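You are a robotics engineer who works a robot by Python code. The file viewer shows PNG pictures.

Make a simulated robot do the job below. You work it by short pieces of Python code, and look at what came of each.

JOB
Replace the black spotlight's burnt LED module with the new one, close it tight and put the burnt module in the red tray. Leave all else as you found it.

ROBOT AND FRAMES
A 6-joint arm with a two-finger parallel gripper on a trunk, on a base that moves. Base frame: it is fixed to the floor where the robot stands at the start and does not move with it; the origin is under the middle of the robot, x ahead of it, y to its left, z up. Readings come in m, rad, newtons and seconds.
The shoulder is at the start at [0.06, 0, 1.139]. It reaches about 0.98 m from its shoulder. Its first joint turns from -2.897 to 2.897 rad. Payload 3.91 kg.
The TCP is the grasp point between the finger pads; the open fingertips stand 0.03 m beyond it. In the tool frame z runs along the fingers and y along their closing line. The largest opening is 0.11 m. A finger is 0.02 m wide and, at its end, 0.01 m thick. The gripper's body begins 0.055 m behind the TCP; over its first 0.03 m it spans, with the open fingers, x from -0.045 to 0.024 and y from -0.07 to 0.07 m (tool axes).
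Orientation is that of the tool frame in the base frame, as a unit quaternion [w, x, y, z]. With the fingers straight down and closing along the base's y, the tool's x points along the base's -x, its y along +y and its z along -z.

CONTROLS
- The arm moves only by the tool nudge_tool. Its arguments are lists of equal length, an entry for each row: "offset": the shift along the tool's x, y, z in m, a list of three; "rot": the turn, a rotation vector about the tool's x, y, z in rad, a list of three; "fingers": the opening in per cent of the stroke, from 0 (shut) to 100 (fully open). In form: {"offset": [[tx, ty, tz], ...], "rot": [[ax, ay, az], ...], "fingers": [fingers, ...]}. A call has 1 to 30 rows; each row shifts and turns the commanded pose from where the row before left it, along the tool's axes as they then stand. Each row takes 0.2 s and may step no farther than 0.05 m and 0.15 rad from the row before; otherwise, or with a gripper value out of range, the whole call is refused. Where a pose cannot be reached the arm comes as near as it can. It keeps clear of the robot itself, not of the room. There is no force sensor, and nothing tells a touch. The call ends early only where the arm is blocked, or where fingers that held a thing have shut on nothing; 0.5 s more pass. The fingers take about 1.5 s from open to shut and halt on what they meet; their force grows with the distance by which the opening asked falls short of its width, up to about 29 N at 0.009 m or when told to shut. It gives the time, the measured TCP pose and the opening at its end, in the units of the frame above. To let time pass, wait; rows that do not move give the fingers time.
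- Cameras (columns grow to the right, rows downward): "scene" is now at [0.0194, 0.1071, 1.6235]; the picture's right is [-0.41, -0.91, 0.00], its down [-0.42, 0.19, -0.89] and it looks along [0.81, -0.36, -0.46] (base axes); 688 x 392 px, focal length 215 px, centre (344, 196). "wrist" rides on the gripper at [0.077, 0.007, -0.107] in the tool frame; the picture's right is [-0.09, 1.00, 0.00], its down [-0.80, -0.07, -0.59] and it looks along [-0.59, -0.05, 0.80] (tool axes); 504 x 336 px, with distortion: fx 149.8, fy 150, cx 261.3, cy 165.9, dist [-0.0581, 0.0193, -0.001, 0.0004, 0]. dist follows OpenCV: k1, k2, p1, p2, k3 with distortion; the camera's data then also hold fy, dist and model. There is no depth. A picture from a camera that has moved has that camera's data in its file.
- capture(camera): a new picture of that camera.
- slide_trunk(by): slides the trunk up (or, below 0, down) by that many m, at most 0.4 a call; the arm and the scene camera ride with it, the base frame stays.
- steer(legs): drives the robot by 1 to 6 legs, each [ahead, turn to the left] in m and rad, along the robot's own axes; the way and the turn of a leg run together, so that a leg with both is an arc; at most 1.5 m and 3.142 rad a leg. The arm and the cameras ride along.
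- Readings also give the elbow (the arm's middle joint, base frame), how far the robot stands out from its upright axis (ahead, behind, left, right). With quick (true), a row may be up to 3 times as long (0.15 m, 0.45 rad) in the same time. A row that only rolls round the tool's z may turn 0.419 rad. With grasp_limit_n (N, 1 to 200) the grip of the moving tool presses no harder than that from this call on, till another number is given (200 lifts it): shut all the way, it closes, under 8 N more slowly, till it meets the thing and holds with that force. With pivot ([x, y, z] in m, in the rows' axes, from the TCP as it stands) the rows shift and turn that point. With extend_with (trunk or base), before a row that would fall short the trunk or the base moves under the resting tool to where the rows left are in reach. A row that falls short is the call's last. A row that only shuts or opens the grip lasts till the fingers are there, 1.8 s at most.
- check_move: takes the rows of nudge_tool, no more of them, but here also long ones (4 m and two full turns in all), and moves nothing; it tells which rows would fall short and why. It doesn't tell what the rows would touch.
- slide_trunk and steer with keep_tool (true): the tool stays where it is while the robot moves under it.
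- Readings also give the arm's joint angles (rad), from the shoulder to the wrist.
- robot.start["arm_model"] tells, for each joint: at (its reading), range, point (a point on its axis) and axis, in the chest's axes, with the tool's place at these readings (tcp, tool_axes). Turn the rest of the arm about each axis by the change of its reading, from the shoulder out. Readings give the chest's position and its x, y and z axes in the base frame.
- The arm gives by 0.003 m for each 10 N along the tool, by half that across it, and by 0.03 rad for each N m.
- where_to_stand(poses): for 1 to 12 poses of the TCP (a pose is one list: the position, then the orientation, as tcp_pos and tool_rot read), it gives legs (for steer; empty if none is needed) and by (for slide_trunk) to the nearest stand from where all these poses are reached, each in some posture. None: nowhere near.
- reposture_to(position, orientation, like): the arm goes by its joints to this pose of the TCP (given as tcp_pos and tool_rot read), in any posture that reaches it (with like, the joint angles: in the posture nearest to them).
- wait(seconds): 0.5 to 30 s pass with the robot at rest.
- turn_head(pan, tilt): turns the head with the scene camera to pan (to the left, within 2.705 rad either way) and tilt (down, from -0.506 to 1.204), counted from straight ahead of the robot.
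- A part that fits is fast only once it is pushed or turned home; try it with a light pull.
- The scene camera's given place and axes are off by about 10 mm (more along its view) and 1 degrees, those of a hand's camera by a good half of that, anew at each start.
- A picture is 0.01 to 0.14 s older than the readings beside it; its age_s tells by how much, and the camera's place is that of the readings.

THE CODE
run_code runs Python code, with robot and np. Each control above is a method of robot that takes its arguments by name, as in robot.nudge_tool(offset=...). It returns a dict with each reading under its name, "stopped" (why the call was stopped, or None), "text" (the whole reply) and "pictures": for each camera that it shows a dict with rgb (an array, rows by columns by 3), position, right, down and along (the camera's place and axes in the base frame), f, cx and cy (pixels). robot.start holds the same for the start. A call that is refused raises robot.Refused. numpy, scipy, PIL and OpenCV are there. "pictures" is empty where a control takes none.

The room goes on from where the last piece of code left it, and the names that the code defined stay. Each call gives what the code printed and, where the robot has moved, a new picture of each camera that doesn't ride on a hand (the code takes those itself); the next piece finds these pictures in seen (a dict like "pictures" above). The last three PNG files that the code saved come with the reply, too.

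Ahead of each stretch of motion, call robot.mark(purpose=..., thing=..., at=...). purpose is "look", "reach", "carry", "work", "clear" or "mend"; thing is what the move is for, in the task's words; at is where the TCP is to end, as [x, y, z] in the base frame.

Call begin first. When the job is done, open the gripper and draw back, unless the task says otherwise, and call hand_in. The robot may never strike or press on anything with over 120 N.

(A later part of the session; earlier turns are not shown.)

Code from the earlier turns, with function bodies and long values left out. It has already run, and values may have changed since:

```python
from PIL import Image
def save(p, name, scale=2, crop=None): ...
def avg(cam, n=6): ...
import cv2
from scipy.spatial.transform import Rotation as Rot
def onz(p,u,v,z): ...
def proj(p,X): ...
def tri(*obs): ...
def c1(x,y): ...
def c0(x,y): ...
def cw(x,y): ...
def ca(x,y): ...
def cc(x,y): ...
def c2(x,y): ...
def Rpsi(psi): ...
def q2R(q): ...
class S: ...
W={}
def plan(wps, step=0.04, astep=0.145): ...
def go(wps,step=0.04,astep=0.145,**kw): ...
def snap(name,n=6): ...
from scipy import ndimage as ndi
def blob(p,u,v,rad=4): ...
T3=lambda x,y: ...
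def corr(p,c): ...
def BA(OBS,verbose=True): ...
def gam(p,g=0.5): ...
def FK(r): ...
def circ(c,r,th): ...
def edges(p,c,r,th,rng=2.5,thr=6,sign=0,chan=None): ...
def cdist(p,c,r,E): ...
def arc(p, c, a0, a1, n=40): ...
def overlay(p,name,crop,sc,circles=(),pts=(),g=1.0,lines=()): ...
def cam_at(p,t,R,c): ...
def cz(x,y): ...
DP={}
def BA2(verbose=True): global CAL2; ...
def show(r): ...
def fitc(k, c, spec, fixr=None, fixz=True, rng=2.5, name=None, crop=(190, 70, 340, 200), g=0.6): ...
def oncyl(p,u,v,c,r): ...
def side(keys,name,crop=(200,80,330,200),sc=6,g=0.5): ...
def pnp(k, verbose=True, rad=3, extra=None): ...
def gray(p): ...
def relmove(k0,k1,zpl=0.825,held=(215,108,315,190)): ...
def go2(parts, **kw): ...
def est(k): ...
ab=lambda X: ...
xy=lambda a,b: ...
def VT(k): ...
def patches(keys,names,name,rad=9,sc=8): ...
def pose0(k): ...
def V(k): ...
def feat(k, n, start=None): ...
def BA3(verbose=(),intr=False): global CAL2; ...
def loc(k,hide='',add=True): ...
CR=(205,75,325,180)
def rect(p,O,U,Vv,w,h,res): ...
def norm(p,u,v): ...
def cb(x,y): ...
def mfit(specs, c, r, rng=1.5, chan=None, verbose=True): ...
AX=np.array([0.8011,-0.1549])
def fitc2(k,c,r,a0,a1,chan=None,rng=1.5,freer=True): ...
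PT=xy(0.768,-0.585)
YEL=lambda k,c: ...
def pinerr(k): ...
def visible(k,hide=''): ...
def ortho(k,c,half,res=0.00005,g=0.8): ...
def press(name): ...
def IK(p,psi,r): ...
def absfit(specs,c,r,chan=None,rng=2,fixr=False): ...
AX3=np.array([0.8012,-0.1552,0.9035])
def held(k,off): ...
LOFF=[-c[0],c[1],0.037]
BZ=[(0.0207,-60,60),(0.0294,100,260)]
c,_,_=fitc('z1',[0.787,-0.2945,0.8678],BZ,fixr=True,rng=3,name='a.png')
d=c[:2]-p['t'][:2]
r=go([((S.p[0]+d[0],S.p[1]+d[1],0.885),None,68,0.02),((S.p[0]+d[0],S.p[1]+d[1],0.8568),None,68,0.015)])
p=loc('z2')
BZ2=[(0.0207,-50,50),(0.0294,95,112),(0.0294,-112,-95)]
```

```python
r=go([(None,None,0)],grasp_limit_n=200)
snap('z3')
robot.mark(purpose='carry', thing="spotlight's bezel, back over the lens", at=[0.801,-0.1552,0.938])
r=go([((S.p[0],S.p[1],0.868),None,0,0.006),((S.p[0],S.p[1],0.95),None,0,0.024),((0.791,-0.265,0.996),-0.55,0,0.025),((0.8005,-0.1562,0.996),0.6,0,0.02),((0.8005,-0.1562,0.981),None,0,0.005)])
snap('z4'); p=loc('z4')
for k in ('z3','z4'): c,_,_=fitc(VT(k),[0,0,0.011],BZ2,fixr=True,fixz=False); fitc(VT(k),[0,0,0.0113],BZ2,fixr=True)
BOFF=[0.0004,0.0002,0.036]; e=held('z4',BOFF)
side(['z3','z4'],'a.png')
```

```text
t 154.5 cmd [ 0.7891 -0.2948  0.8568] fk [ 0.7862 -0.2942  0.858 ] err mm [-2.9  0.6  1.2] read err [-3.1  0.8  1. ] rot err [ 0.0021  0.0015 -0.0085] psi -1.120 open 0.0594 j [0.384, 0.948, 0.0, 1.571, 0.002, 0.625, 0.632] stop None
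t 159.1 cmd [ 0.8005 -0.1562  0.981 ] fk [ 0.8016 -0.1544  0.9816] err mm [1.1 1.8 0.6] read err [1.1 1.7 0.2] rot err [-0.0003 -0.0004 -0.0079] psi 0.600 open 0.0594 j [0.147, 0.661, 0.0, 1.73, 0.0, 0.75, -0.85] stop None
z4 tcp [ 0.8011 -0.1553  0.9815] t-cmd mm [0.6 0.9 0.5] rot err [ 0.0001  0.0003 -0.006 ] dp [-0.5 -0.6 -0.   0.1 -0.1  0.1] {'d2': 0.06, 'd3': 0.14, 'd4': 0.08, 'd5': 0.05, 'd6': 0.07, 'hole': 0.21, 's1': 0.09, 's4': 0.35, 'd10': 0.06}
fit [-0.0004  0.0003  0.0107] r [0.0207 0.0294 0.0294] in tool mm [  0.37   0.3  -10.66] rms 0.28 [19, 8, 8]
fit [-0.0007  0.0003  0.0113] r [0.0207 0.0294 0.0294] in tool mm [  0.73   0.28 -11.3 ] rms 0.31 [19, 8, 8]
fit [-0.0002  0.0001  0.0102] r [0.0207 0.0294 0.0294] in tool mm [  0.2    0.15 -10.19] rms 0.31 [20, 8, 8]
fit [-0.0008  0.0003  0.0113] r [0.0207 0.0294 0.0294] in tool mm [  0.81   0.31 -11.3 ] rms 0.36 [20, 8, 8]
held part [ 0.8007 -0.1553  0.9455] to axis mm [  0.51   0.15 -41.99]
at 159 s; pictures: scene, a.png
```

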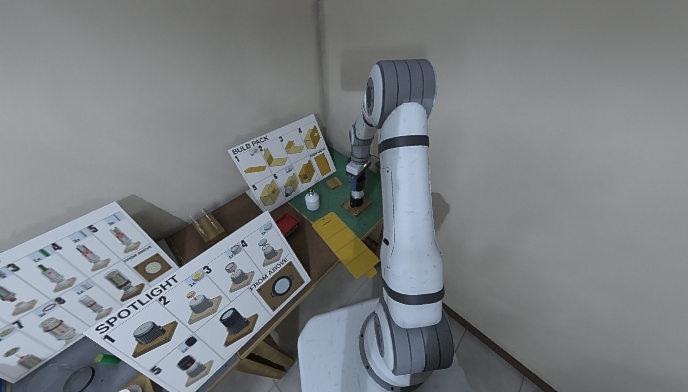

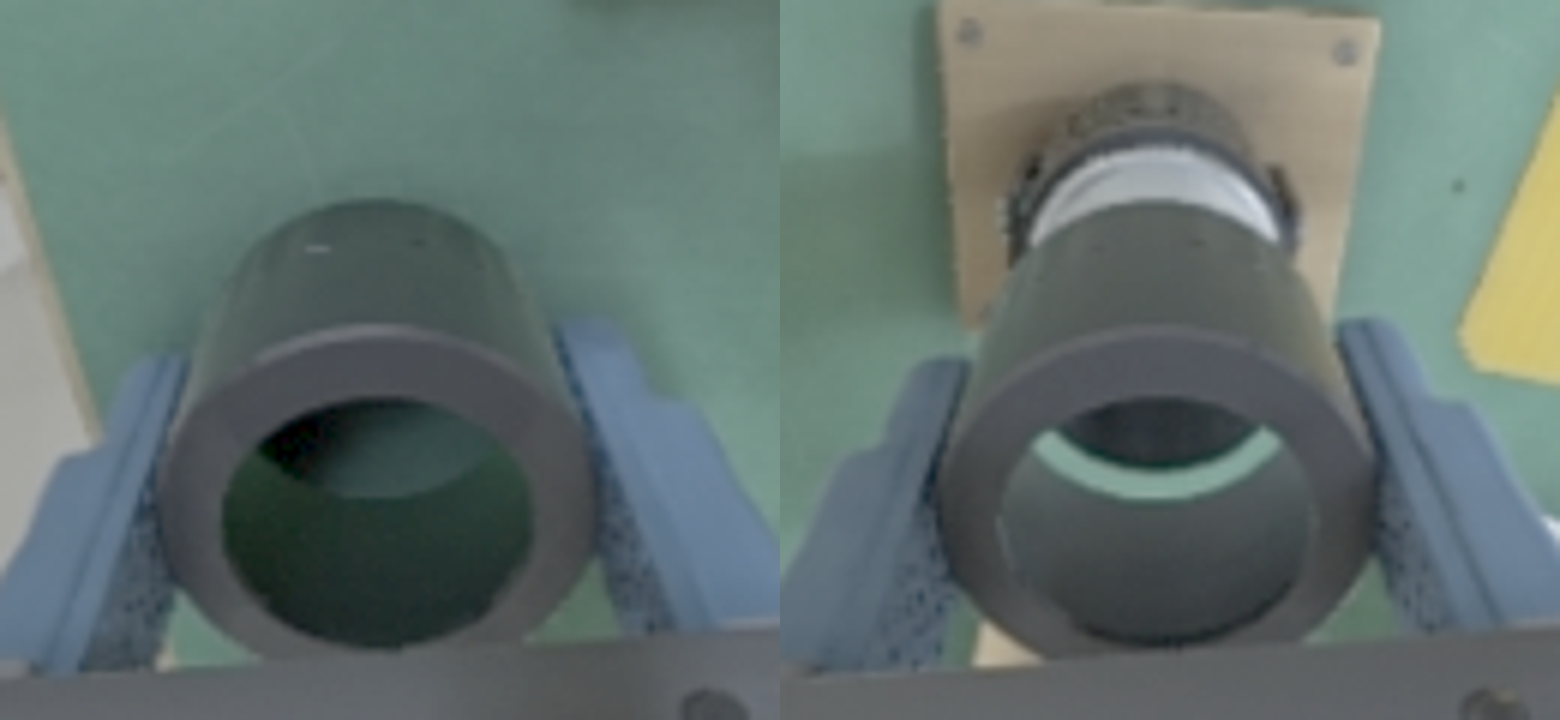

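```python
r=go([((0.8007,-0.1561,0.9425),None,0,0.005)])
snap('z5'); p=loc('z5'); e=held('z5',BOFF)
if np.linalg.norm(e[:2])<0.002 and p['t'][2]<0.9445:
    q=S.p[:2]+0.6*e[:2]
    r=go([((*q,0.9415),None,0),((*q,0.9355),None,0,0.002)])
    snap('z6'); p=loc('z6'); e=held('z6',BOFF); print(r['chest position'],r['chest axes'][2])
    side(['z5','z6'],'a.png')
```

```text
t 161.1 cmd [ 0.8007 -0.1561  0.9425] fk [ 0.8008 -0.1549  0.9428] err mm [0.1 1.2 0.3] read err [-1.5  1.4  0. ] rot err [-0.0001 -0.0005 -0.0069] psi 0.600 open 0.0594 j [0.148, 0.726, 0.0, 1.74, 0.0, 0.675, -0.852] stop None
z5 tcp [ 0.8002 -0.1557  0.9424] t-cmd mm [-0.5  0.4 -0.1] rot err [ 0.0004 -0.     -0.006 ] dp [ 0.1 -0.7  0.   0.3 -0.3 -0.1] {'d2': 0.03, 'd3': 0.15, 'd4': 0.07, 'd5': 0.04, 'd6': 0.11, 'hole': 0.16, 's1': 0.11, 's4': 0.17, 'd10': 0.05}
held part [ 0.7997 -0.1558  0.9064] to axis mm [ 1.46  0.55 -2.93]
t 162.0 cmd [ 0.8016 -0.1558  0.9355] fk [ 0.8019 -0.1537  0.9391] err mm [0.3 2.1 3.6] read err [0.6 1.3 3.4] rot err [-0.0008  0.0021 -0.0064] psi 0.600 open 0.0591 j [0.145, 0.737, 0.0, 1.733, -0.002, 0.674, -0.848] stop None
z6 tcp [ 0.8013 -0.1551  0.9392] t-cmd mm [-0.2  0.7  3.7] rot err [-0.0006  0.0024 -0.0065] dp [-0.6 -1.1  0.3  0.5 -0.2  0. ] {'d2': 0.01, 'd3': 0.16, 'd4': 0.08, 'd5': 0.04, 'd6': 0.15, 'hole': 0.25, 's1': 0.18, 's4': 0.15, 'd10': 0.07}
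held part [ 0.8008 -0.1552  0.9032] to axis mm [ 0.38 -0.04  0.28]
[0.2042, -0.0059, 1.139] [-0.0004, 0.0002, 1.0]
at 162 s; pictures: scene, a.png
```

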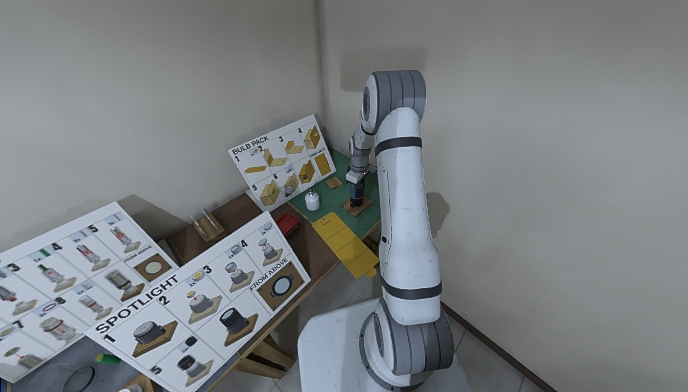

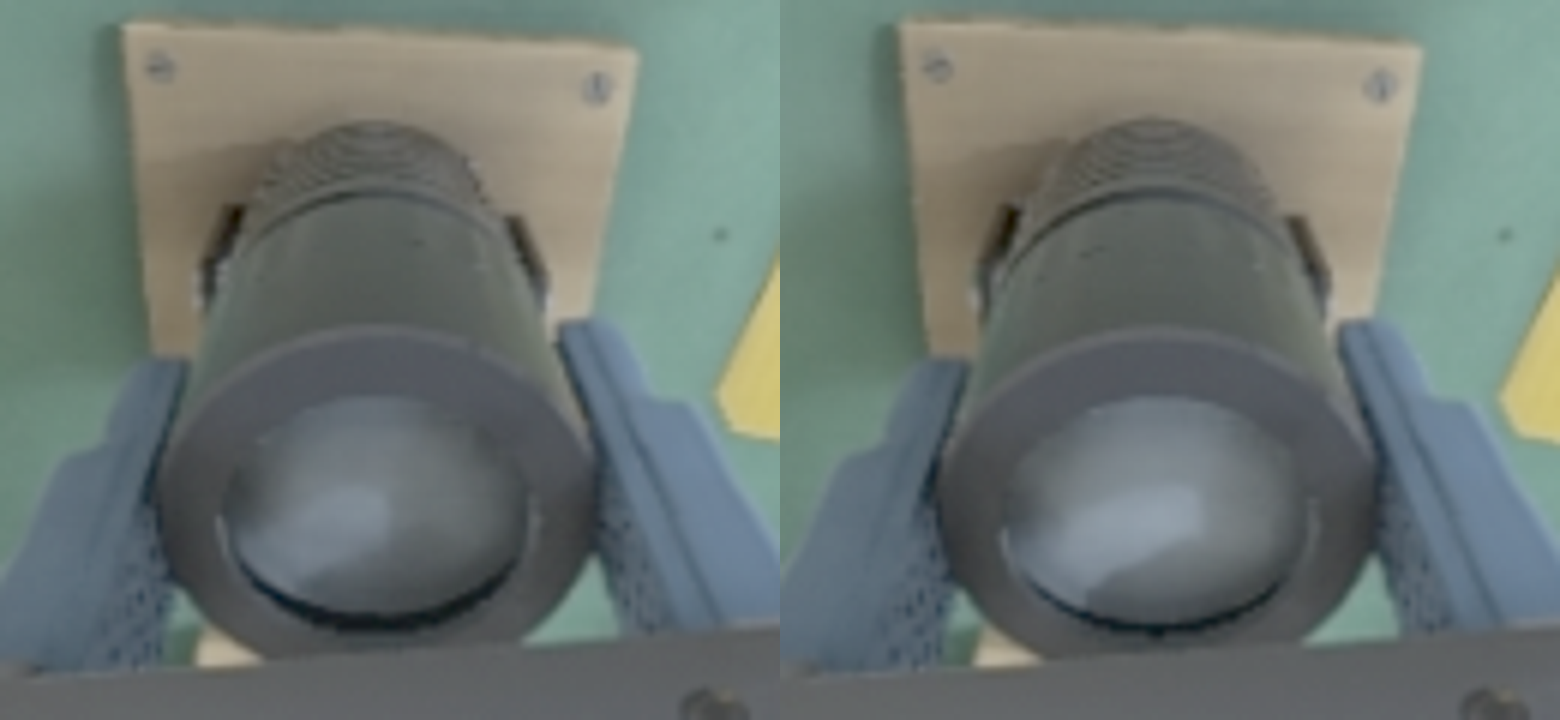

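```python
robot.mark(purpose='work', thing="spotlight's bezel (screw tight)", at=[0.801,-0.1552,0.932])
CX=np.array([0.8008,-0.1560])
r=go([((*CX,0.9342),-3.19,0)],astep=0.148)
snap('t1'); p=loc('t1'); print(r['chest position'],r['chest axes'][2],r.get("joints allow a turn about the tool's z of"))
def beztop(k):
    p=V(k); c,_,_=fitc(k,p['t']+[0,0,0.011],BZ2,fixr=True,fixz=False)
    # height of the rim if it is on the known axis
    o=p['position']; d=c-o; s_=((AX3[:2]-[0.0002,0]-o[:2])@d[:2])/(d[:2]@d[:2]); print('   ',k,'top on axis %.4f'%(o+s_*d)[2])
for k in ('g0','g5','g8','g11','t1'): beztop(k)
side(['g11','t1'],'a.png')
```

```text
t 167.6 cmd [ 0.8008 -0.156   0.9342] fk [ 0.8008 -0.1556  0.9383] err mm [0.  0.4 4.1] read err [-0.9  1.9  3.4] rot err [-0.0021 -0.0041 -0.0003] psi -3.190 open 0.0591 j [0.147, 0.735, 0.0, 1.74, -0.002, 0.663, 2.934] stop None
t1 tcp [ 0.8006 -0.155   0.9379] t-cmd mm [-0.2  1.   3.7] rot err [-0.0013 -0.0033  0.0027] dp [-0.1 -0.1  0.3  0.5  0.   3. ] {'d1': 0.03, 'd6': 0.1, 'd7': 0.07, 'hole': 0.15, 's3': 0.1, 's4': 0.18}
[0.204, -0.007, 1.1386] [-0.0008, 0.0, 1.0] [0.0, -5.934]
fit [ 0.8004 -0.1554  0.9429] r [0.0207 0.0294 0.0294] in tool mm [ -0.14   0.34 -12.36] rms 0.28 [20, 8, 8]
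    g0 top on axis 0.9436
fit [ 0.8007 -0.1552  0.9455] r [0.0207 0.0294 0.0294] in tool mm [  0.13  -0.11 -12.15] rms 0.27 [20, 8, 8]
    g5 top on axis 0.9459
fit [ 0.8008 -0.1552  0.9472] r [0.0207 0.0294 0.0294] in tool mm [  0.64   0.44 -11.29] rms 0.25 [20, 7, 8]
    g8 top on axis 0.9475
fit [ 0.8006 -0.1553  0.9488] r [0.0207 0.0294 0.0294] in tool mm [ -0.22  -0.38 -11.62] rms 0.17 [20, 8, 8]
    g11 top on axis 0.9493
fit [ 0.8003 -0.1554  0.9474] r [0.0207 0.0294 0.0294] in tool mm [-0.29  0.43 -9.56] rms 0.19 [19, 8, 7]
    t1 top on axis 0.9484
at 168 s; pictures: scene, a.png
```

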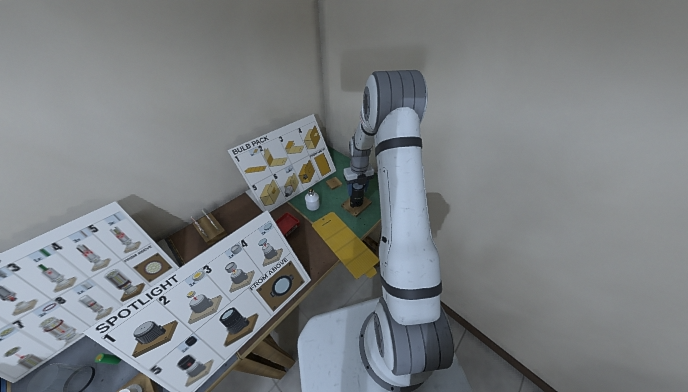

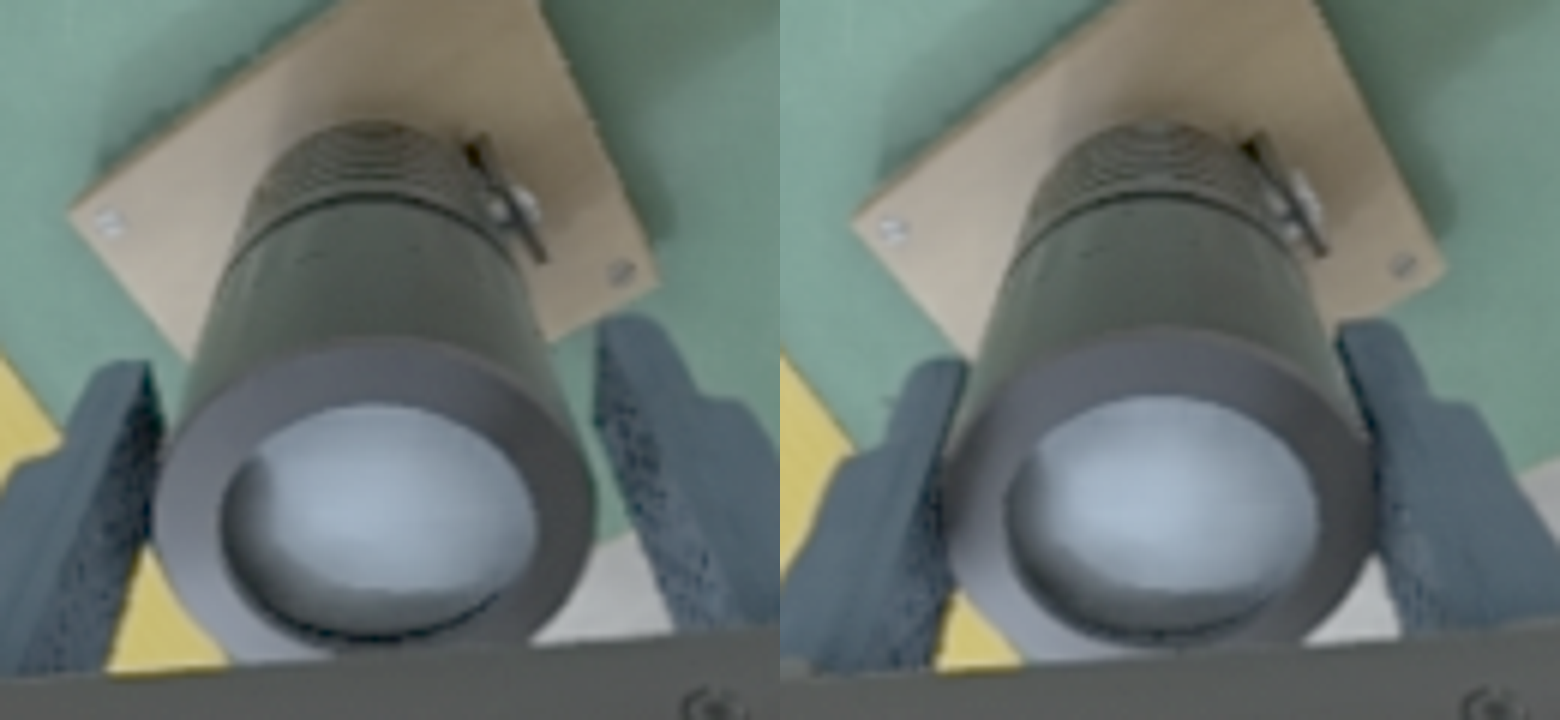

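```python
def rewind(z,psi=2.66):
    return go([((*CX,z),None,0),(None,None,66),(None,psi,66)],astep=0.415)
def stroke(z,psi1=-3.19):
    m_=(S.psi+psi1)/2
    return go2([([(None,None,0),((*CX,z-0.001),S.psi-0.14,0)],0.04,0.148),([(None,m_,0)],0.04,0.26),([((*CX,z-0.002),m_-0.145,0)],0.04,0.148),([(None,psi1,0)],0.04,0.26)])
rewind(0.9368); r=stroke(0.9368)
snap('t2'); p=loc('t2'); print(r['chest position'],r['chest axes'][2]); beztop('t2')
side(['g5','t2'],'a.png')
```

```text
t 171.8 cmd [ 0.8008 -0.156   0.9368] fk [ 0.8028 -0.1551  0.9392] err mm [2.  0.9 2.4] read err [1.7 0.6 2.3] rot err [-0.0027  0.0021 -0.003 ] psi 2.660 open 0.0728 j [0.145, 0.74, 0.0, 1.731, -0.005, 0.672, -2.909] stop None
t 177.8 cmd [ 0.8008 -0.156   0.9348] fk [ 0.802  -0.1552  0.9379] err mm [1.2 0.8 3.1] read err [2.3 1.  1.9] rot err [-0.004   0.0017 -0.0014] psi -3.190 open 0.0591 j [0.145, 0.74, 0.0, 1.735, -0.007, 0.667, 2.941] stop None
t2 tcp [ 0.8031 -0.1552  0.9364] t-cmd mm [2.3 0.8 1.6] rot err [-0.0037 -0.0001 -0.001 ] dp [ 0.  -0.5 -0.3  0.4 -0.1  0.8] {'d1': 0.07, 'd6': 0.05, 'd7': 0.08, 'hole': 0.18, 's3': 0.35, 's4': 0.26}
[0.2048, -0.0069, 1.1405] [0.0004, -0.0001, 1.0]
fit [ 0.8003 -0.1554  0.9458] r [0.0207 0.0294 0.0294] in tool mm [-2.85  0.38 -9.39] rms 0.21 [20, 6, 8]
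    t2 top on axis 0.9467
at 178 s; pictures: scene, a.png
```

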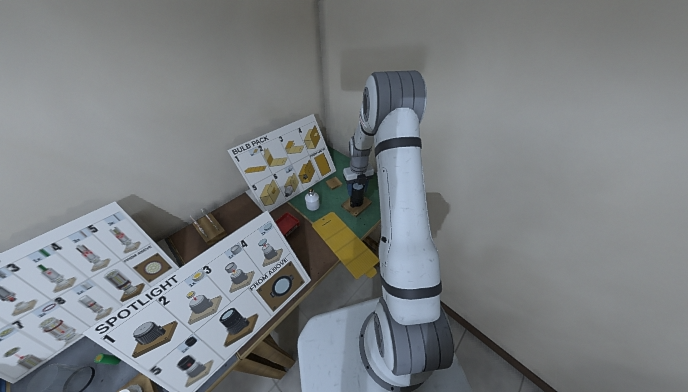

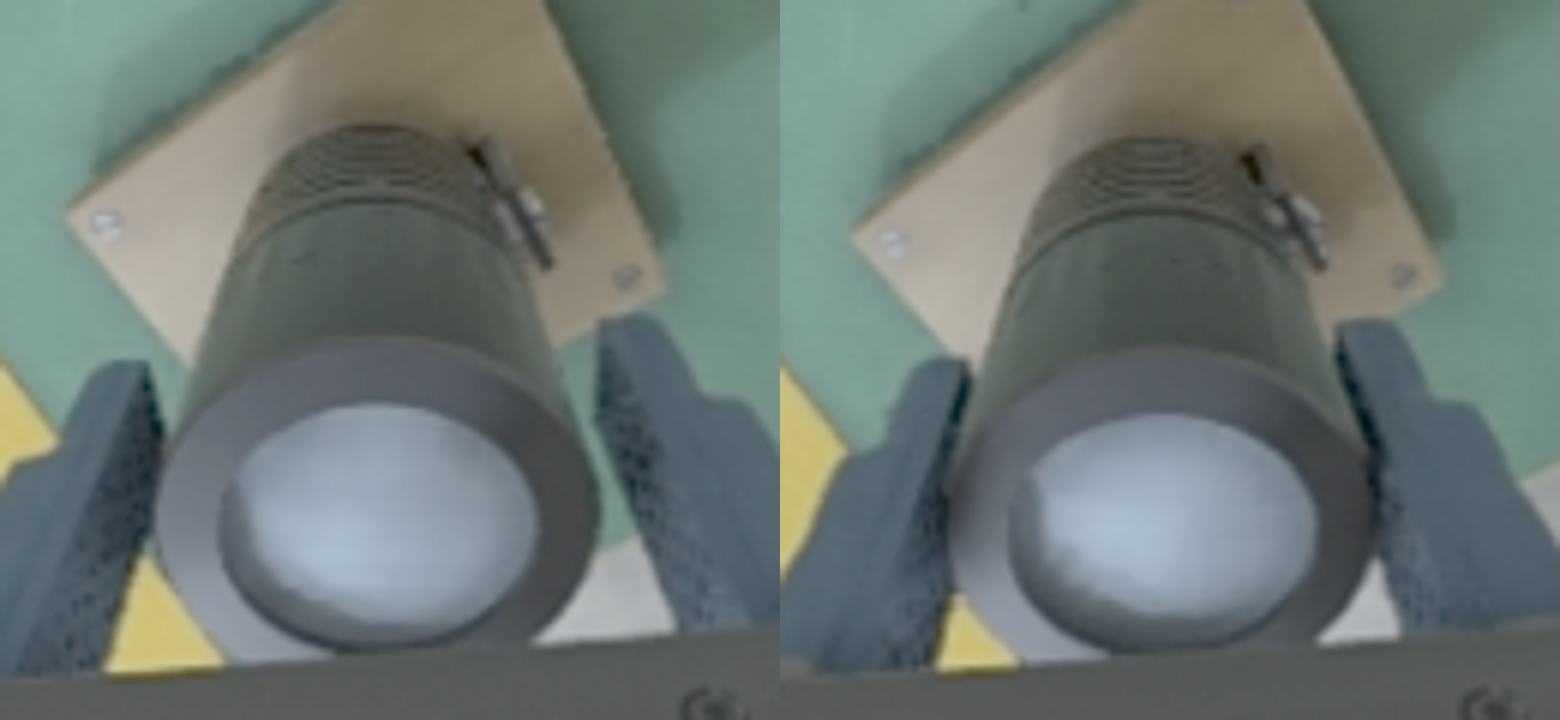

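```python
def rewind2(z,psi=2.66):
    global CX
    go([(None,None,66),((*CX,z),None,66),(None,psi,66)],astep=0.415)
    snap('tmp'); p=loc('tmp',add=False); e=AX3[:2]-[0.0002,0]-p['t'][:2]; DP.pop('tmp',None); print('centre error',e)
    if np.linalg.norm(e)>0.001:
        CX=CX+0.8*e; go([((*CX,z),None,66)])
CX=np.array([0.7994,-0.1560])
rewind2(0.933); r=stroke(0.933)
snap('t3'); p=loc('t3'); print(r['chest position'],r['chest axes'][2]); beztop('t3')
side(['g0','t3'],'a.png')
```

```text
t 181.9 cmd [ 0.7994 -0.156   0.933 ] fk [ 0.8005 -0.155   0.935 ] err mm [1.1 1.  2. ] read err [0.7 1.4 0.3] rot err [ 0.0008  0.0034 -0.0029] psi 2.660 open 0.0732 j [0.147, 0.744, 0.0, 1.738, 0.0, 0.663, -2.915] stop None
tmp tcp [ 0.8016 -0.1554  0.934 ] t-cmd mm [2.2 0.6 1. ] rot err [ 0.0003  0.0034 -0.0035] dp [ 0.4 -0.5  0.2  0.1 -0.3 -0.3] {'d1': 0.09, 'd6': 0.05, 's3': 0.1, 's4': 0.28, 'd9': 0.06}
centre error [-0.0006  0.0002]
t 187.9 cmd [ 0.7994 -0.156   0.931 ] fk [ 0.8009 -0.1554  0.9345] err mm [1.5 0.6 3.5] read err [0.  2.  0.5] rot err [-0.0008  0.0017 -0.0053] psi -3.190 open 0.0593 j [0.147, 0.745, 0.0, 1.738, -0.002, 0.66, 2.939] stop None
t3 tcp [ 0.8013 -0.1549  0.9322] t-cmd mm [1.9 1.1 1.2] rot err [-0.0013  0.0028 -0.0038] dp [ 0.2 -0.3 -0.4  0.3 -0.   0.7] {'d1': 0.05, 'd6': 0.03, 'd7': 0.05, 'hole': 0.2, 's3': 0.05, 's4': 0.15}
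[0.2047, -0.0069, 1.1405] [0.0002, -0.0001, 1.0]
fit [ 0.8003 -0.1551  0.9439] r [0.0207 0.0294 0.0294] in tool mm [ -1.04   0.3  -11.7 ] rms 0.22 [20, 7, 8]
    t3 top on axis 0.9448
at 188 s; pictures: scene, a.png
```

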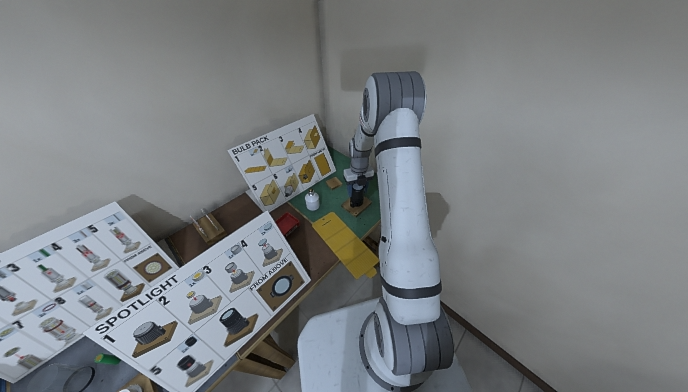

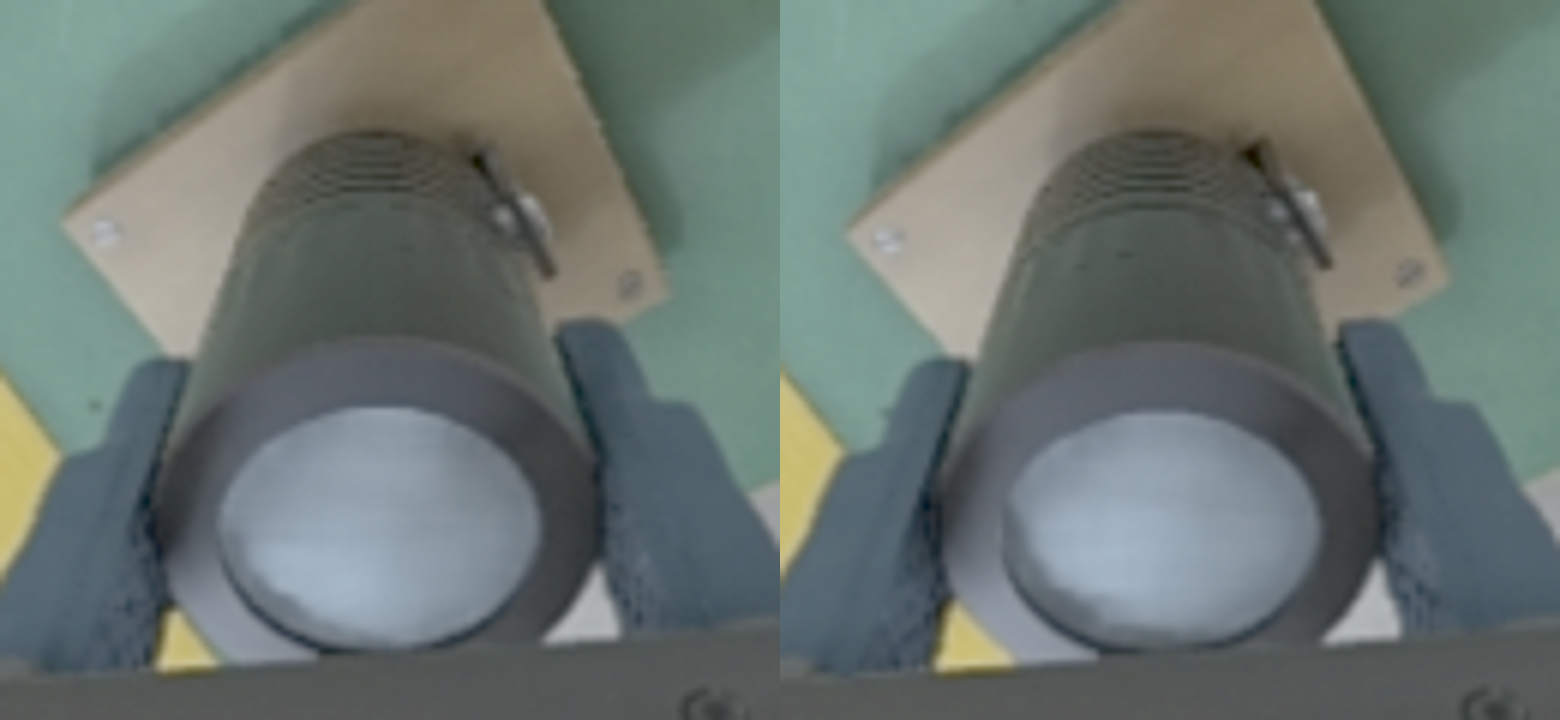

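```python
CX=np.array([0.7992,-0.1560])
rewind2(0.9305)
r=go2([([(None,None,0),((*CX,0.9295),S.psi-0.14,0)],0.04,0.148),([(None,-0.45,0)],0.04,0.24)])
def lag(r):
    t,R=FK(r); return Rot.from_matrix(R@S.R.T).as_rotvec()[2]+0.005
snap('t4'); p=loc('t4'); beztop('t4'); print('lag',lag(r)); keys=['t4']
for i in range(4):
    if lag(r)>0.015 or r['stopped']: break
    r=go([(None,S.psi-0.2,0)],astep=0.1); k='t5_%d'%i; snap(k); keys.append(k); print('lag',lag(r))
p=loc(keys[-1]); beztop(keys[-1])
side(keys[-2:],'a.png')
```

```text
t 192.1 cmd [ 0.7992 -0.156   0.9305] fk [ 0.8013 -0.1552  0.9333] err mm [2.1 0.8 2.8] read err [0.4 1.6 0.5] rot err [-0.0002 -0.0005  0.0021] psi 2.660 open 0.0724 j [0.147, 0.747, 0.0, 1.738, 0.0, 0.656, -2.92] stop None
tmp tcp [ 0.8014 -0.1558  0.9318] t-cmd mm [2.2 0.2 1.3] rot err [-0.      0.0002  0.0032] dp [ 0.5 -0.8  0.1 -0.  -0.1 -0. ] {'d1': 0.04, 'd6': 0.17, 's3': 0.07, 's4': 0.36, 'd9': 0.06}
centre error [-0.0004  0.0006]
t 195.9 cmd [ 0.7992 -0.156   0.9295] fk [ 0.8011 -0.1552  0.9328] err mm [1.9 0.8 3.3] read err [2.5 0.9 0.7] rot err [-0.0003 -0.0013  0.0001] psi -0.450 open 0.0588 j [0.147, 0.747, 0.0, 1.74, 0.0, 0.653, 0.192] stop None
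t4 tcp [ 0.801  -0.1552  0.9306] t-cmd mm [1.8 0.8 1.1] rot err [-0.0012 -0.0009  0.002 ] dp [-0.3  0.1 -0.4 -0.2 -0.3  1. ] {'d1': 0.11, 'd2': 0.06, 'd4': 0.11, 'd5': 0.08, 'd6': 0.18, 'd7': 0.17, 'hole': 0.19, 's1': 0.15, 's2': 0.35, 'd9': 0.1, 'd10': 0.07}
fit [ 0.8013 -0.155   0.9435] r [0.0207 0.0294 0.0294] in tool mm [ -0.2    0.26 -12.9 ] rms 0.24 [20, 7, 8]
    t4 top on axis 0.9437
lag 0.005077748538173145
t 196.7 cmd [ 0.7992 -0.156   0.9295] fk [ 0.8007 -0.155   0.9317] err mm [1.5 1.  2.2] read err [2.4 0.8 0.6] rot err [0.0002 0.0006 0.0031] psi -0.650 open 0.0588 j [0.147, 0.749, 0.0, 1.74, 0.0, 0.653, 0.389] stop None
lag 0.008077762136198877
t 197.4 cmd [ 0.7992 -0.156   0.9295] fk [ 0.8    -0.1545  0.9327] err mm [0.8 1.5 3.2] read err [1.1 1.2 1. ] rot err [-0.0011 -0.0023  0.0281] psi -0.850 open 0.0596 j [0.147, 0.745, 0.0, 1.745, 0.0, 0.649, 0.564] stop None
lag 0.03307830928319546
t5_1 tcp [ 0.7998 -0.1541  0.9304] t-cmd mm [0.6 1.9 0.9] rot err [-0.0007 -0.0008  0.0305] dp [-0.2  0.4 -0.4  0.2 -0.1  0.4] {'d1': 0.05, 'd2': 0.11, 'd3': 0.02, 'd4': 0.01, 'd5': 0.04, 's1': 0.12, 's2': 0.08, 'd9': 0.04, 'd10': 0.09}
fit [ 0.8013 -0.1551  0.9434] r [0.0207 0.0294 0.0294] in tool mm [ -1.84   0.4  -12.97] rms 0.19 [20, 6, 8]
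    t5_1 top on axis 0.9436
at 197 s; pictures: scene, a.png
```

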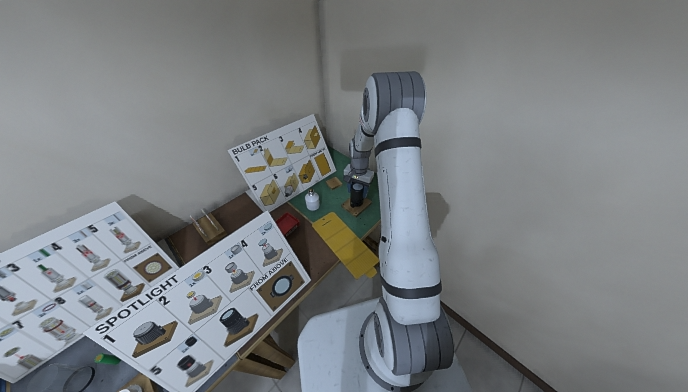

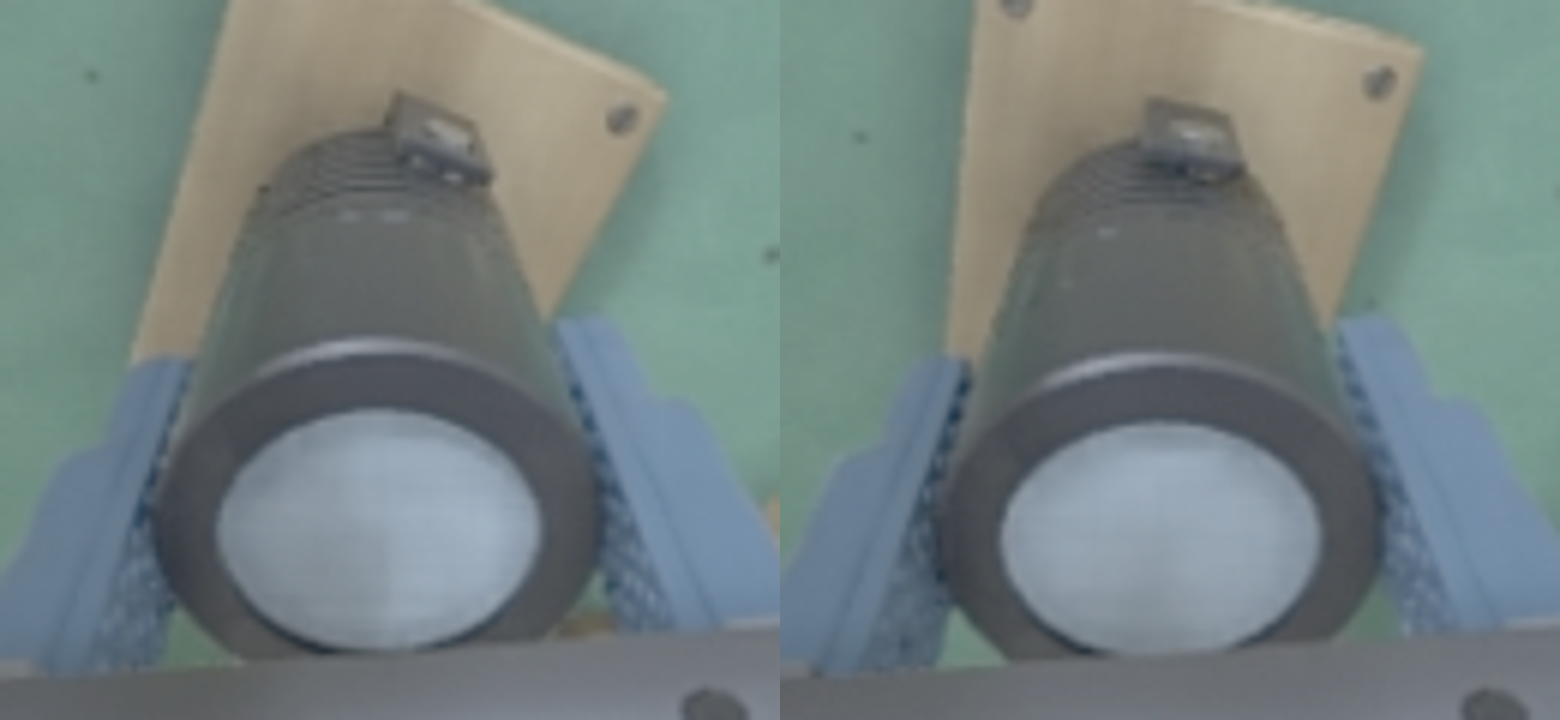

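```python
r=go([(None,S.psi-0.12,0)],astep=0.06); snap('t6',10); print('lag',lag(r)); p=loc('t6'); beztop('t6'); loc('t5_0')
def unwrap(k):
    p=V(k); th=np.linspace(np.pi-0.7-1.2,np.pi-0.7+1.2,1440); zs=np.linspace(0.893,0.925,160)
    T,Z=np.meshgrid(th,zs); X=np.stack([0.801+0.0299*np.cos(T),-0.1552+0.0299*np.sin(T),Z],-1)
    uv=proj(p,X.reshape(-1,3)).reshape(160,1440,2).astype(np.float32); g=cv2.remap(p['rgb'].astype(np.float32).mean(2),uv[...,0],uv[...,1],cv2.INTER_CUBIC)
    g=g-ndi.gaussian_filter1d(g,70,axis=1); return np.clip(128+g*22,0,255).astype(np.uint8)
Image.fromarray(np.vstack([unwrap(k) for k in ('t4','t5_0','t5_1','t6')])).save('a.png')
```

```text
t 198.3 cmd [ 0.7992 -0.156   0.9295] fk [ 0.8002 -0.1543  0.9324] err mm [1.  1.7 2.9] read err [1.4 1.3 1. ] rot err [0.001  0.0001 0.0145] psi -0.970 open 0.0592 j [0.147, 0.747, 0.0, 1.742, 0.002, 0.653, 0.696] stop None
lag 0.019488939860662857
t6 tcp [ 0.8001 -0.1541  0.9303] t-cmd mm [0.9 1.9 0.8] rot err [0.002  0.0008 0.016 ] dp [-0.5  0.1 -0.9 -0.   0.3  0.7] {'d1': 0.07, 'd2': 0.09, 'd3': 0.03, 'd4': 0.04, 'd5': 0.02, 'd8': 0.15, 's1': 0.09, 's2': 0.05, 'd9': 0.03, 'd10': 0.15}
fit [ 0.8012 -0.1553  0.9436] r [0.0207 0.0294 0.0294] in tool mm [ -1.58   0.2  -13.31] rms 0.21 [20, 8, 8]
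    t6 top on axis 0.9438
t5_0 tcp [ 0.8009 -0.1553  0.9306] t-cmd mm [1.7 0.7 1.1] rot err [-0.0002 -0.0011  0.0047] dp [-0.2 -0.3 -0.1  0.1 -0.2  1.7] {'d1': 0.05, 'd2': 0.06, 'd4': 0.03, 'd5': 0.05, 's1': 0.09, 's2': 0.26, 'd9': 0.11, 'd10': 0.1}
at 198 s; pictures: scene, a.png
```

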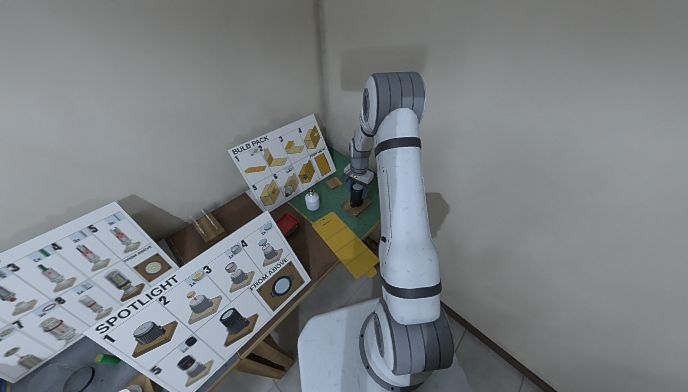

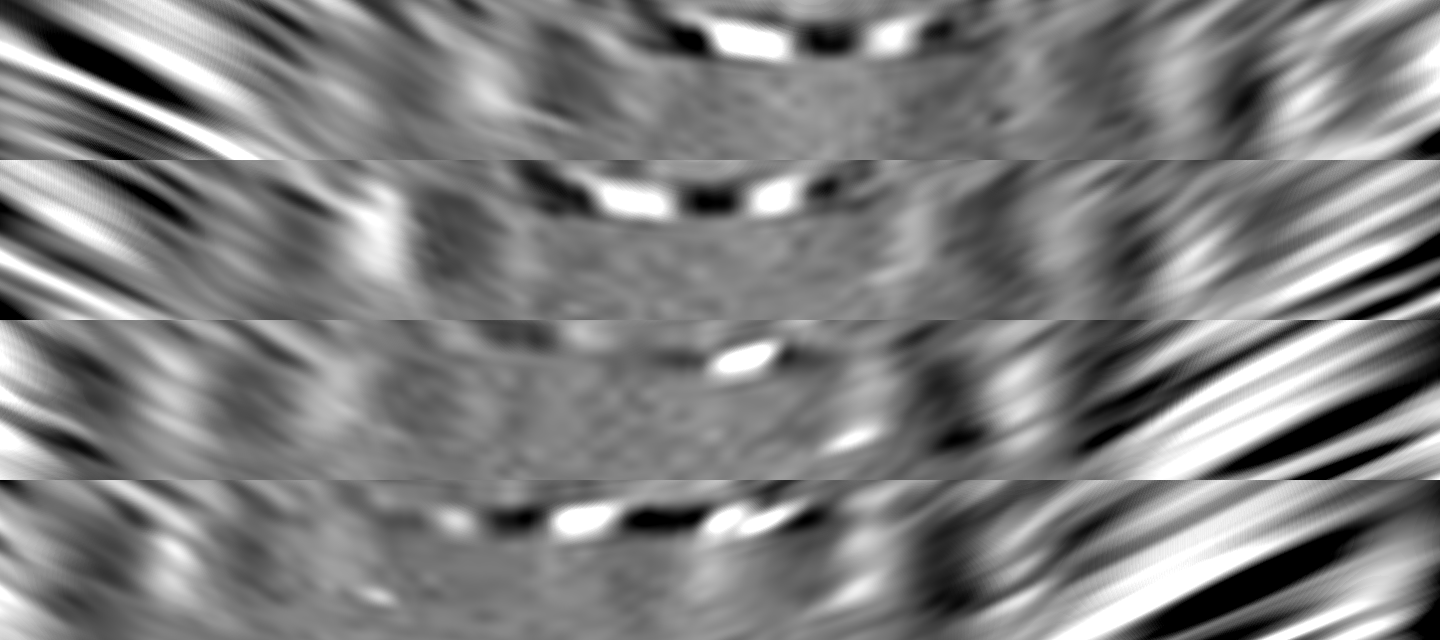

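```python
print([(k,np.round(W[k]['cmd'][0],3).tolist(),round(W[k]['cmd'][1],2)) for k in W if 'cmd' in W[k]])
save(W['k1'],'a.png',3)
sc=avg('scene'); save(sc,'b.png',2.5)
```

```text
[('w2', [0.603, -0.117, 1.078], -0.11), ('w0', [0.409, -0.064, 1.078], 0), ('a1', [0.745, -0.145, 1.04], -0.8), ('a2', [0.79, -0.152, 1.01], -1.95), ('a3', [0.803, -0.154, 0.98], -3.15), ('a4', [0.8, -0.156, 0.931], -3.15), ('g0', [0.799, -0.155, 0.931], -3.15), ('g1', [0.799, -0.155, 0.931], -2.28), ('g2', [0.799, -0.155, 0.933], 0.2), ('g3', [0.799, -0.155, 0.936], 2.58), ('g4', [0.799, -0.155, 0.939], 2.58), ('g5', [0.799, -0.155, 0.934], -3.15), ('g6', [0.799, -0.155, 0.938], -0.3), ('g7', [0.799, -0.155, 0.94], 2.58), ('g8', [0.799, -0.155, 0.936], -3.15), ('g9', [0.799, -0.155, 0.94], -0.3), ('g10', [0.799, -0.155, 0.944], 2.58), ('g11', [0.799, -0.155, 0.938], -3.15), ('g12', [0.799, -0.155, 0.944], -0.3), ('b1', [0.799, -0.155, 0.998], -0.3), ('b2', [0.787, -0.293, 0.885], -1.12), ('b3', [0.787, -0.293, 0.856], -1.12), ('b4', [0.787, -0.293, 0.856], -1.12), ('l1', [0.8, -0.155, 0.985], -1.12), ('l2', [0.801, -0.155, 0.962], -1.12), ('l3', [0.803, -0.155, 0.962], -1.12), ('l4', [0.802, -0.155, 0.992], -1.12), ('l5', [0.942, -0.257, 0.866], -1.12), ('l6', [0.942, -0.257, 0.852], -1.12), ('l7', [0.942, -0.257, 0.92], -1.12), ('r1', [0.801, -0.155, 0.975], -1.12), ('r2', [0.801, -0.154, 0.94], -1.12), ('r3', [0.801, -0.154, 0.94], -1.12), ('r4', [0.801, -0.154, 0.972], -1.12), ('r5', [0.87, -0.231, 0.856], -1.12), ('r6', [0.87, -0.231, 0.925], -1.12), ('m1', [0.8, -0.154, 0.958], -1.12), ('m2', [0.8, -0.155, 0.936], -1.12), ('m3', [0.8, -0.155, 0.936], -1.12), ('m4', [0.8, -0.155, 0.942], -1.12), ('m5', [0.782, -0.156, 0.97], -1.12), ('m6', [0.833, -0.176, 0.965], -1.12), ('m7', [0.946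, -0.191, 0.856], -1.12), ('m8', [0.946, -0.191, 0.854], -1.12), ('n1', [0.966, -0.104, 0.892], -1.34), ('n2', [0.966, -0.105, 0.867], -1.34), ('n3', [0.966, -0.104, 0.866], -1.34), ('n4', [0.967, -0.104, 0.866], -1.34), ('n5', [0.938, -0.126, 0.912], -1.28), ('i1', [0.8, -0.155, 0.95], -2.69), ('i2', [0.8, -0.155, 0.942], -2.69), ('i3', [0.801, -0.156, 0.942], -2.69), ('i4', [0.801, -0.156, 0.936], -2.69), ('i5', [0.801, -0.156, 0.939], -2.69), ('i6', [0.8, -0.155, 0.94], -2.69), ('i7', [0.8, -0.154, 0.94], -2.69), ('i8', [0.8, -0.154, 0.939], -2.69), ('i9', [0.8, -0.155, 0.941], -2.68), ('i10', [0.799, -0.156, 0.941], -2.68), ('i11', [0.799, -0.156, 0.941], -2.68), ('i12', [0.798, -0.156, 0.938], -2.68), ('i13', [0.797, -0.156, 0.937], -2.68), ('i14', [0.797, -0.156, 0.937], -2.68), ('i15', [0.8, -0.156, 0.932], -2.68), ('i16', [0.8, -0.156, 0.926], -2.68), ('i17', [0.801, -0.156, 0.923], -2.68), ('i18', [0.8, -0.156, 0.938], -2.68), ('q1', [0.87, -0.231, 0.925], -1.12), ('q2', [0.871, -0.231, 0.858], -1.12), ('q3', [0.871, -0.231, 0.858], -1.12), ('q4', [0.801, -0.155, 0.954], -1.12), ('q5', [0.8, -0.156, 0.936], -1.12), ('q6', [0.8, -0.156, 0.975], -1.12), ('k1', [0.94, -0.259, 0.88], -1.12), ('k2', [0.94, -0.258, 0.858], -1.12), ('k3', [0.801, -0.156, 0.97], -1.12), ('k4', [0.801, -0.156, 0.96], -1.12), ('k5', [0.8, -0.156, 0.985], -1.12), ('z1', [0.787, -0.295, 0.905], -1.12), ('z2', [0.789, -0.295, 0.857], -1.12), ('z3', [0.789, -0.295, 0.857], -1.12), ('z4', [0.8, -0.156, 0.981], 0.6), ('z5', [0.801, -0.156, 0.942], 0.6), ('z6', [0.802, -0.156, 0.936], 0.6), ('t1', [0.801, -0.156, 0.934], -3.19), ('t2', [0.801, -0.156, 0.935], -3.19), ('tmp', [0.799, -0.156, 0.93], 2.66), ('t3', [0.799, -0.156, 0.931], -3.19), ('t4', [0.799, -0.156, 0.93], -0.45), ('t5_0', [0.799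, -0.156, 0.93], -0.65), ('t5_1', [0.799, -0.156, 0.93], -0.85), ('t6', [0.799, -0.156, 0.93], -0.97)]
at 198 s; pictures: a.png, b.png
```

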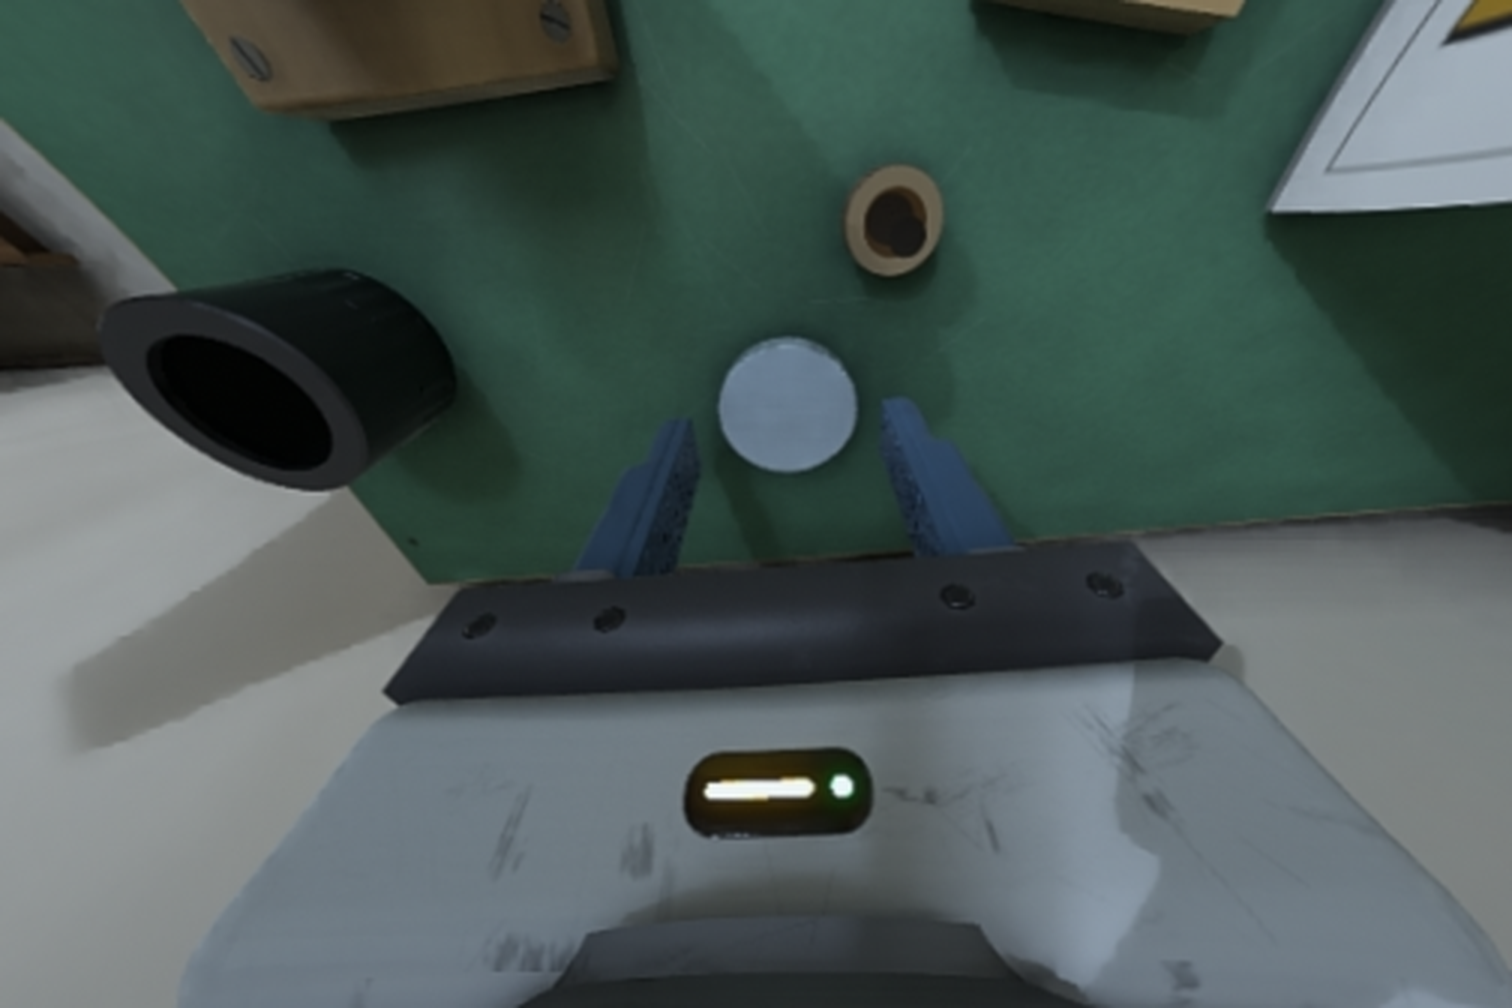

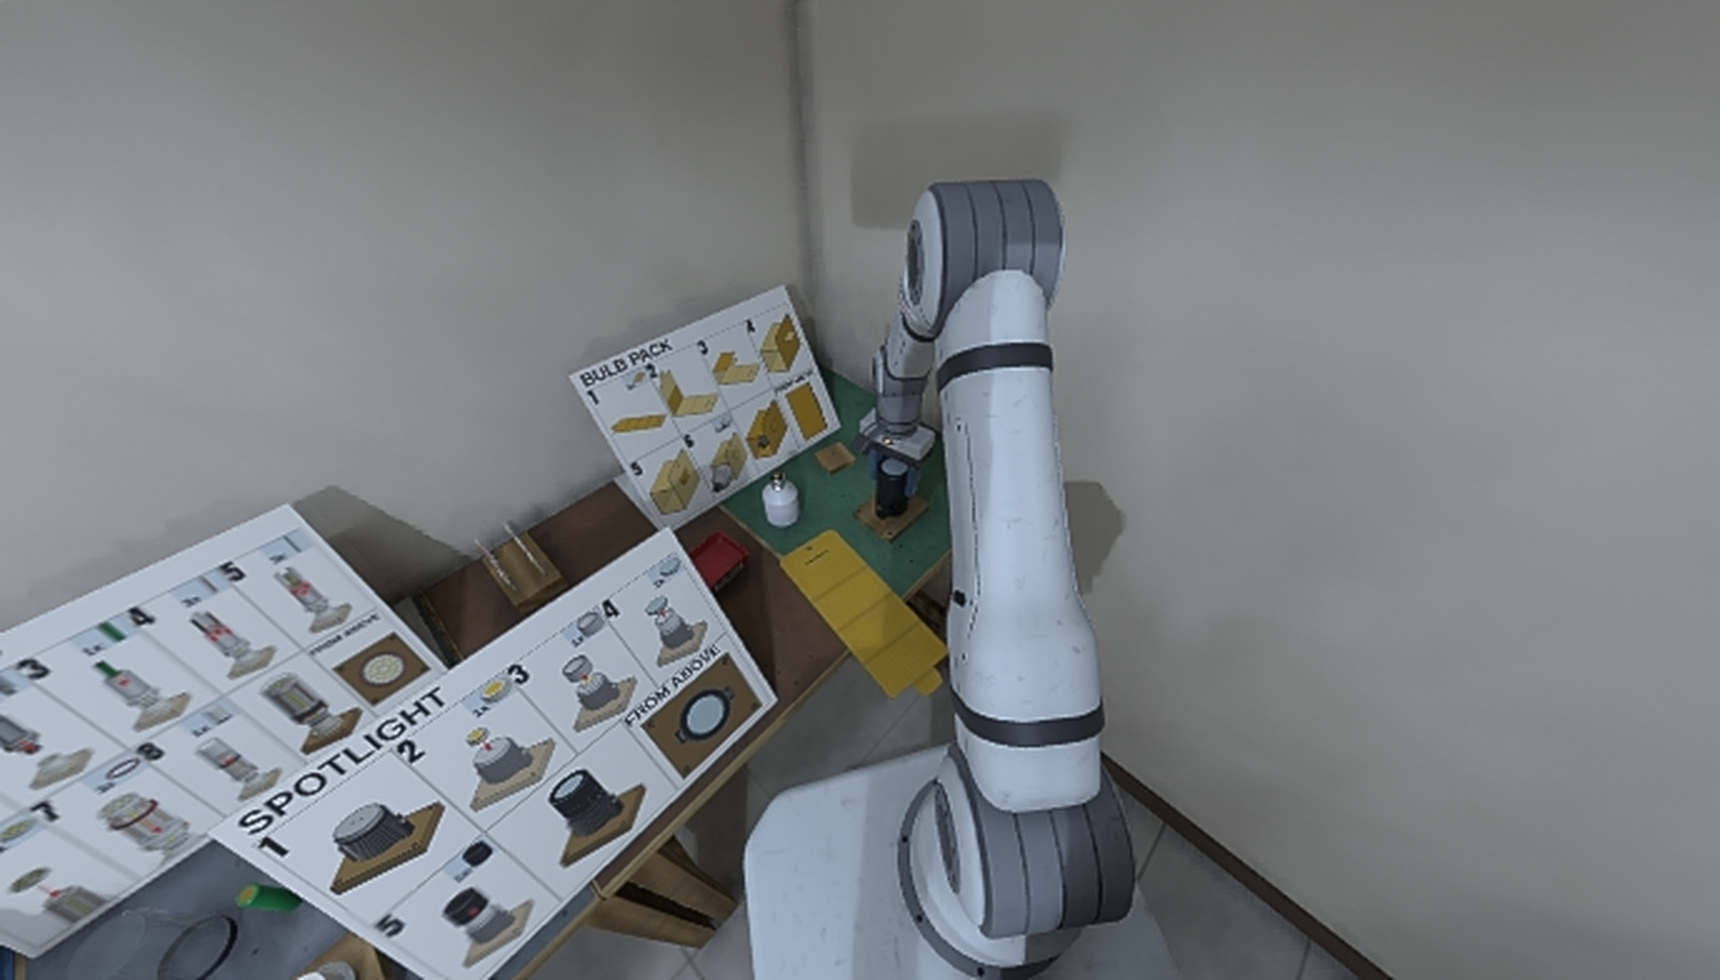

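```python
P0=np.array([PT[0],PT[1],0.834])
ks=['k1','k2','q2','n1','n2','n5','z2','m8']
tiles=[]
for k in ks:
    p=V(k); u,v=proj(p,P0)[0]; print(k,u,v)
    c=(int(u)-30,int(v)-30,int(u)+30,int(v)+30)
    im=Image.fromarray(gam(W[k],0.7)).crop(c).resize((420,420),Image.BICUBIC)
    tiles.append(np.array(im))
Image.fromarray(np.vstack([np.hstack(tiles[:4]),np.hstack(tiles[4:])])).save('a.png')
```

```text
k1 294.4765913869811 72.47692956901493
k2 297.8336227617776 76.96694595295372
q2 351.64545042611644 137.06401427432306
n1 239.07760201304487 184.4202136486972
n2 238.83051962088203 196.5108918539461
n5 258.7876048367606 167.37820633529137
z2 489.1522128557551 102.0453017176855
m8 260.65625954031015 146.64341384039338
at 198 s; pictures: a.png
```

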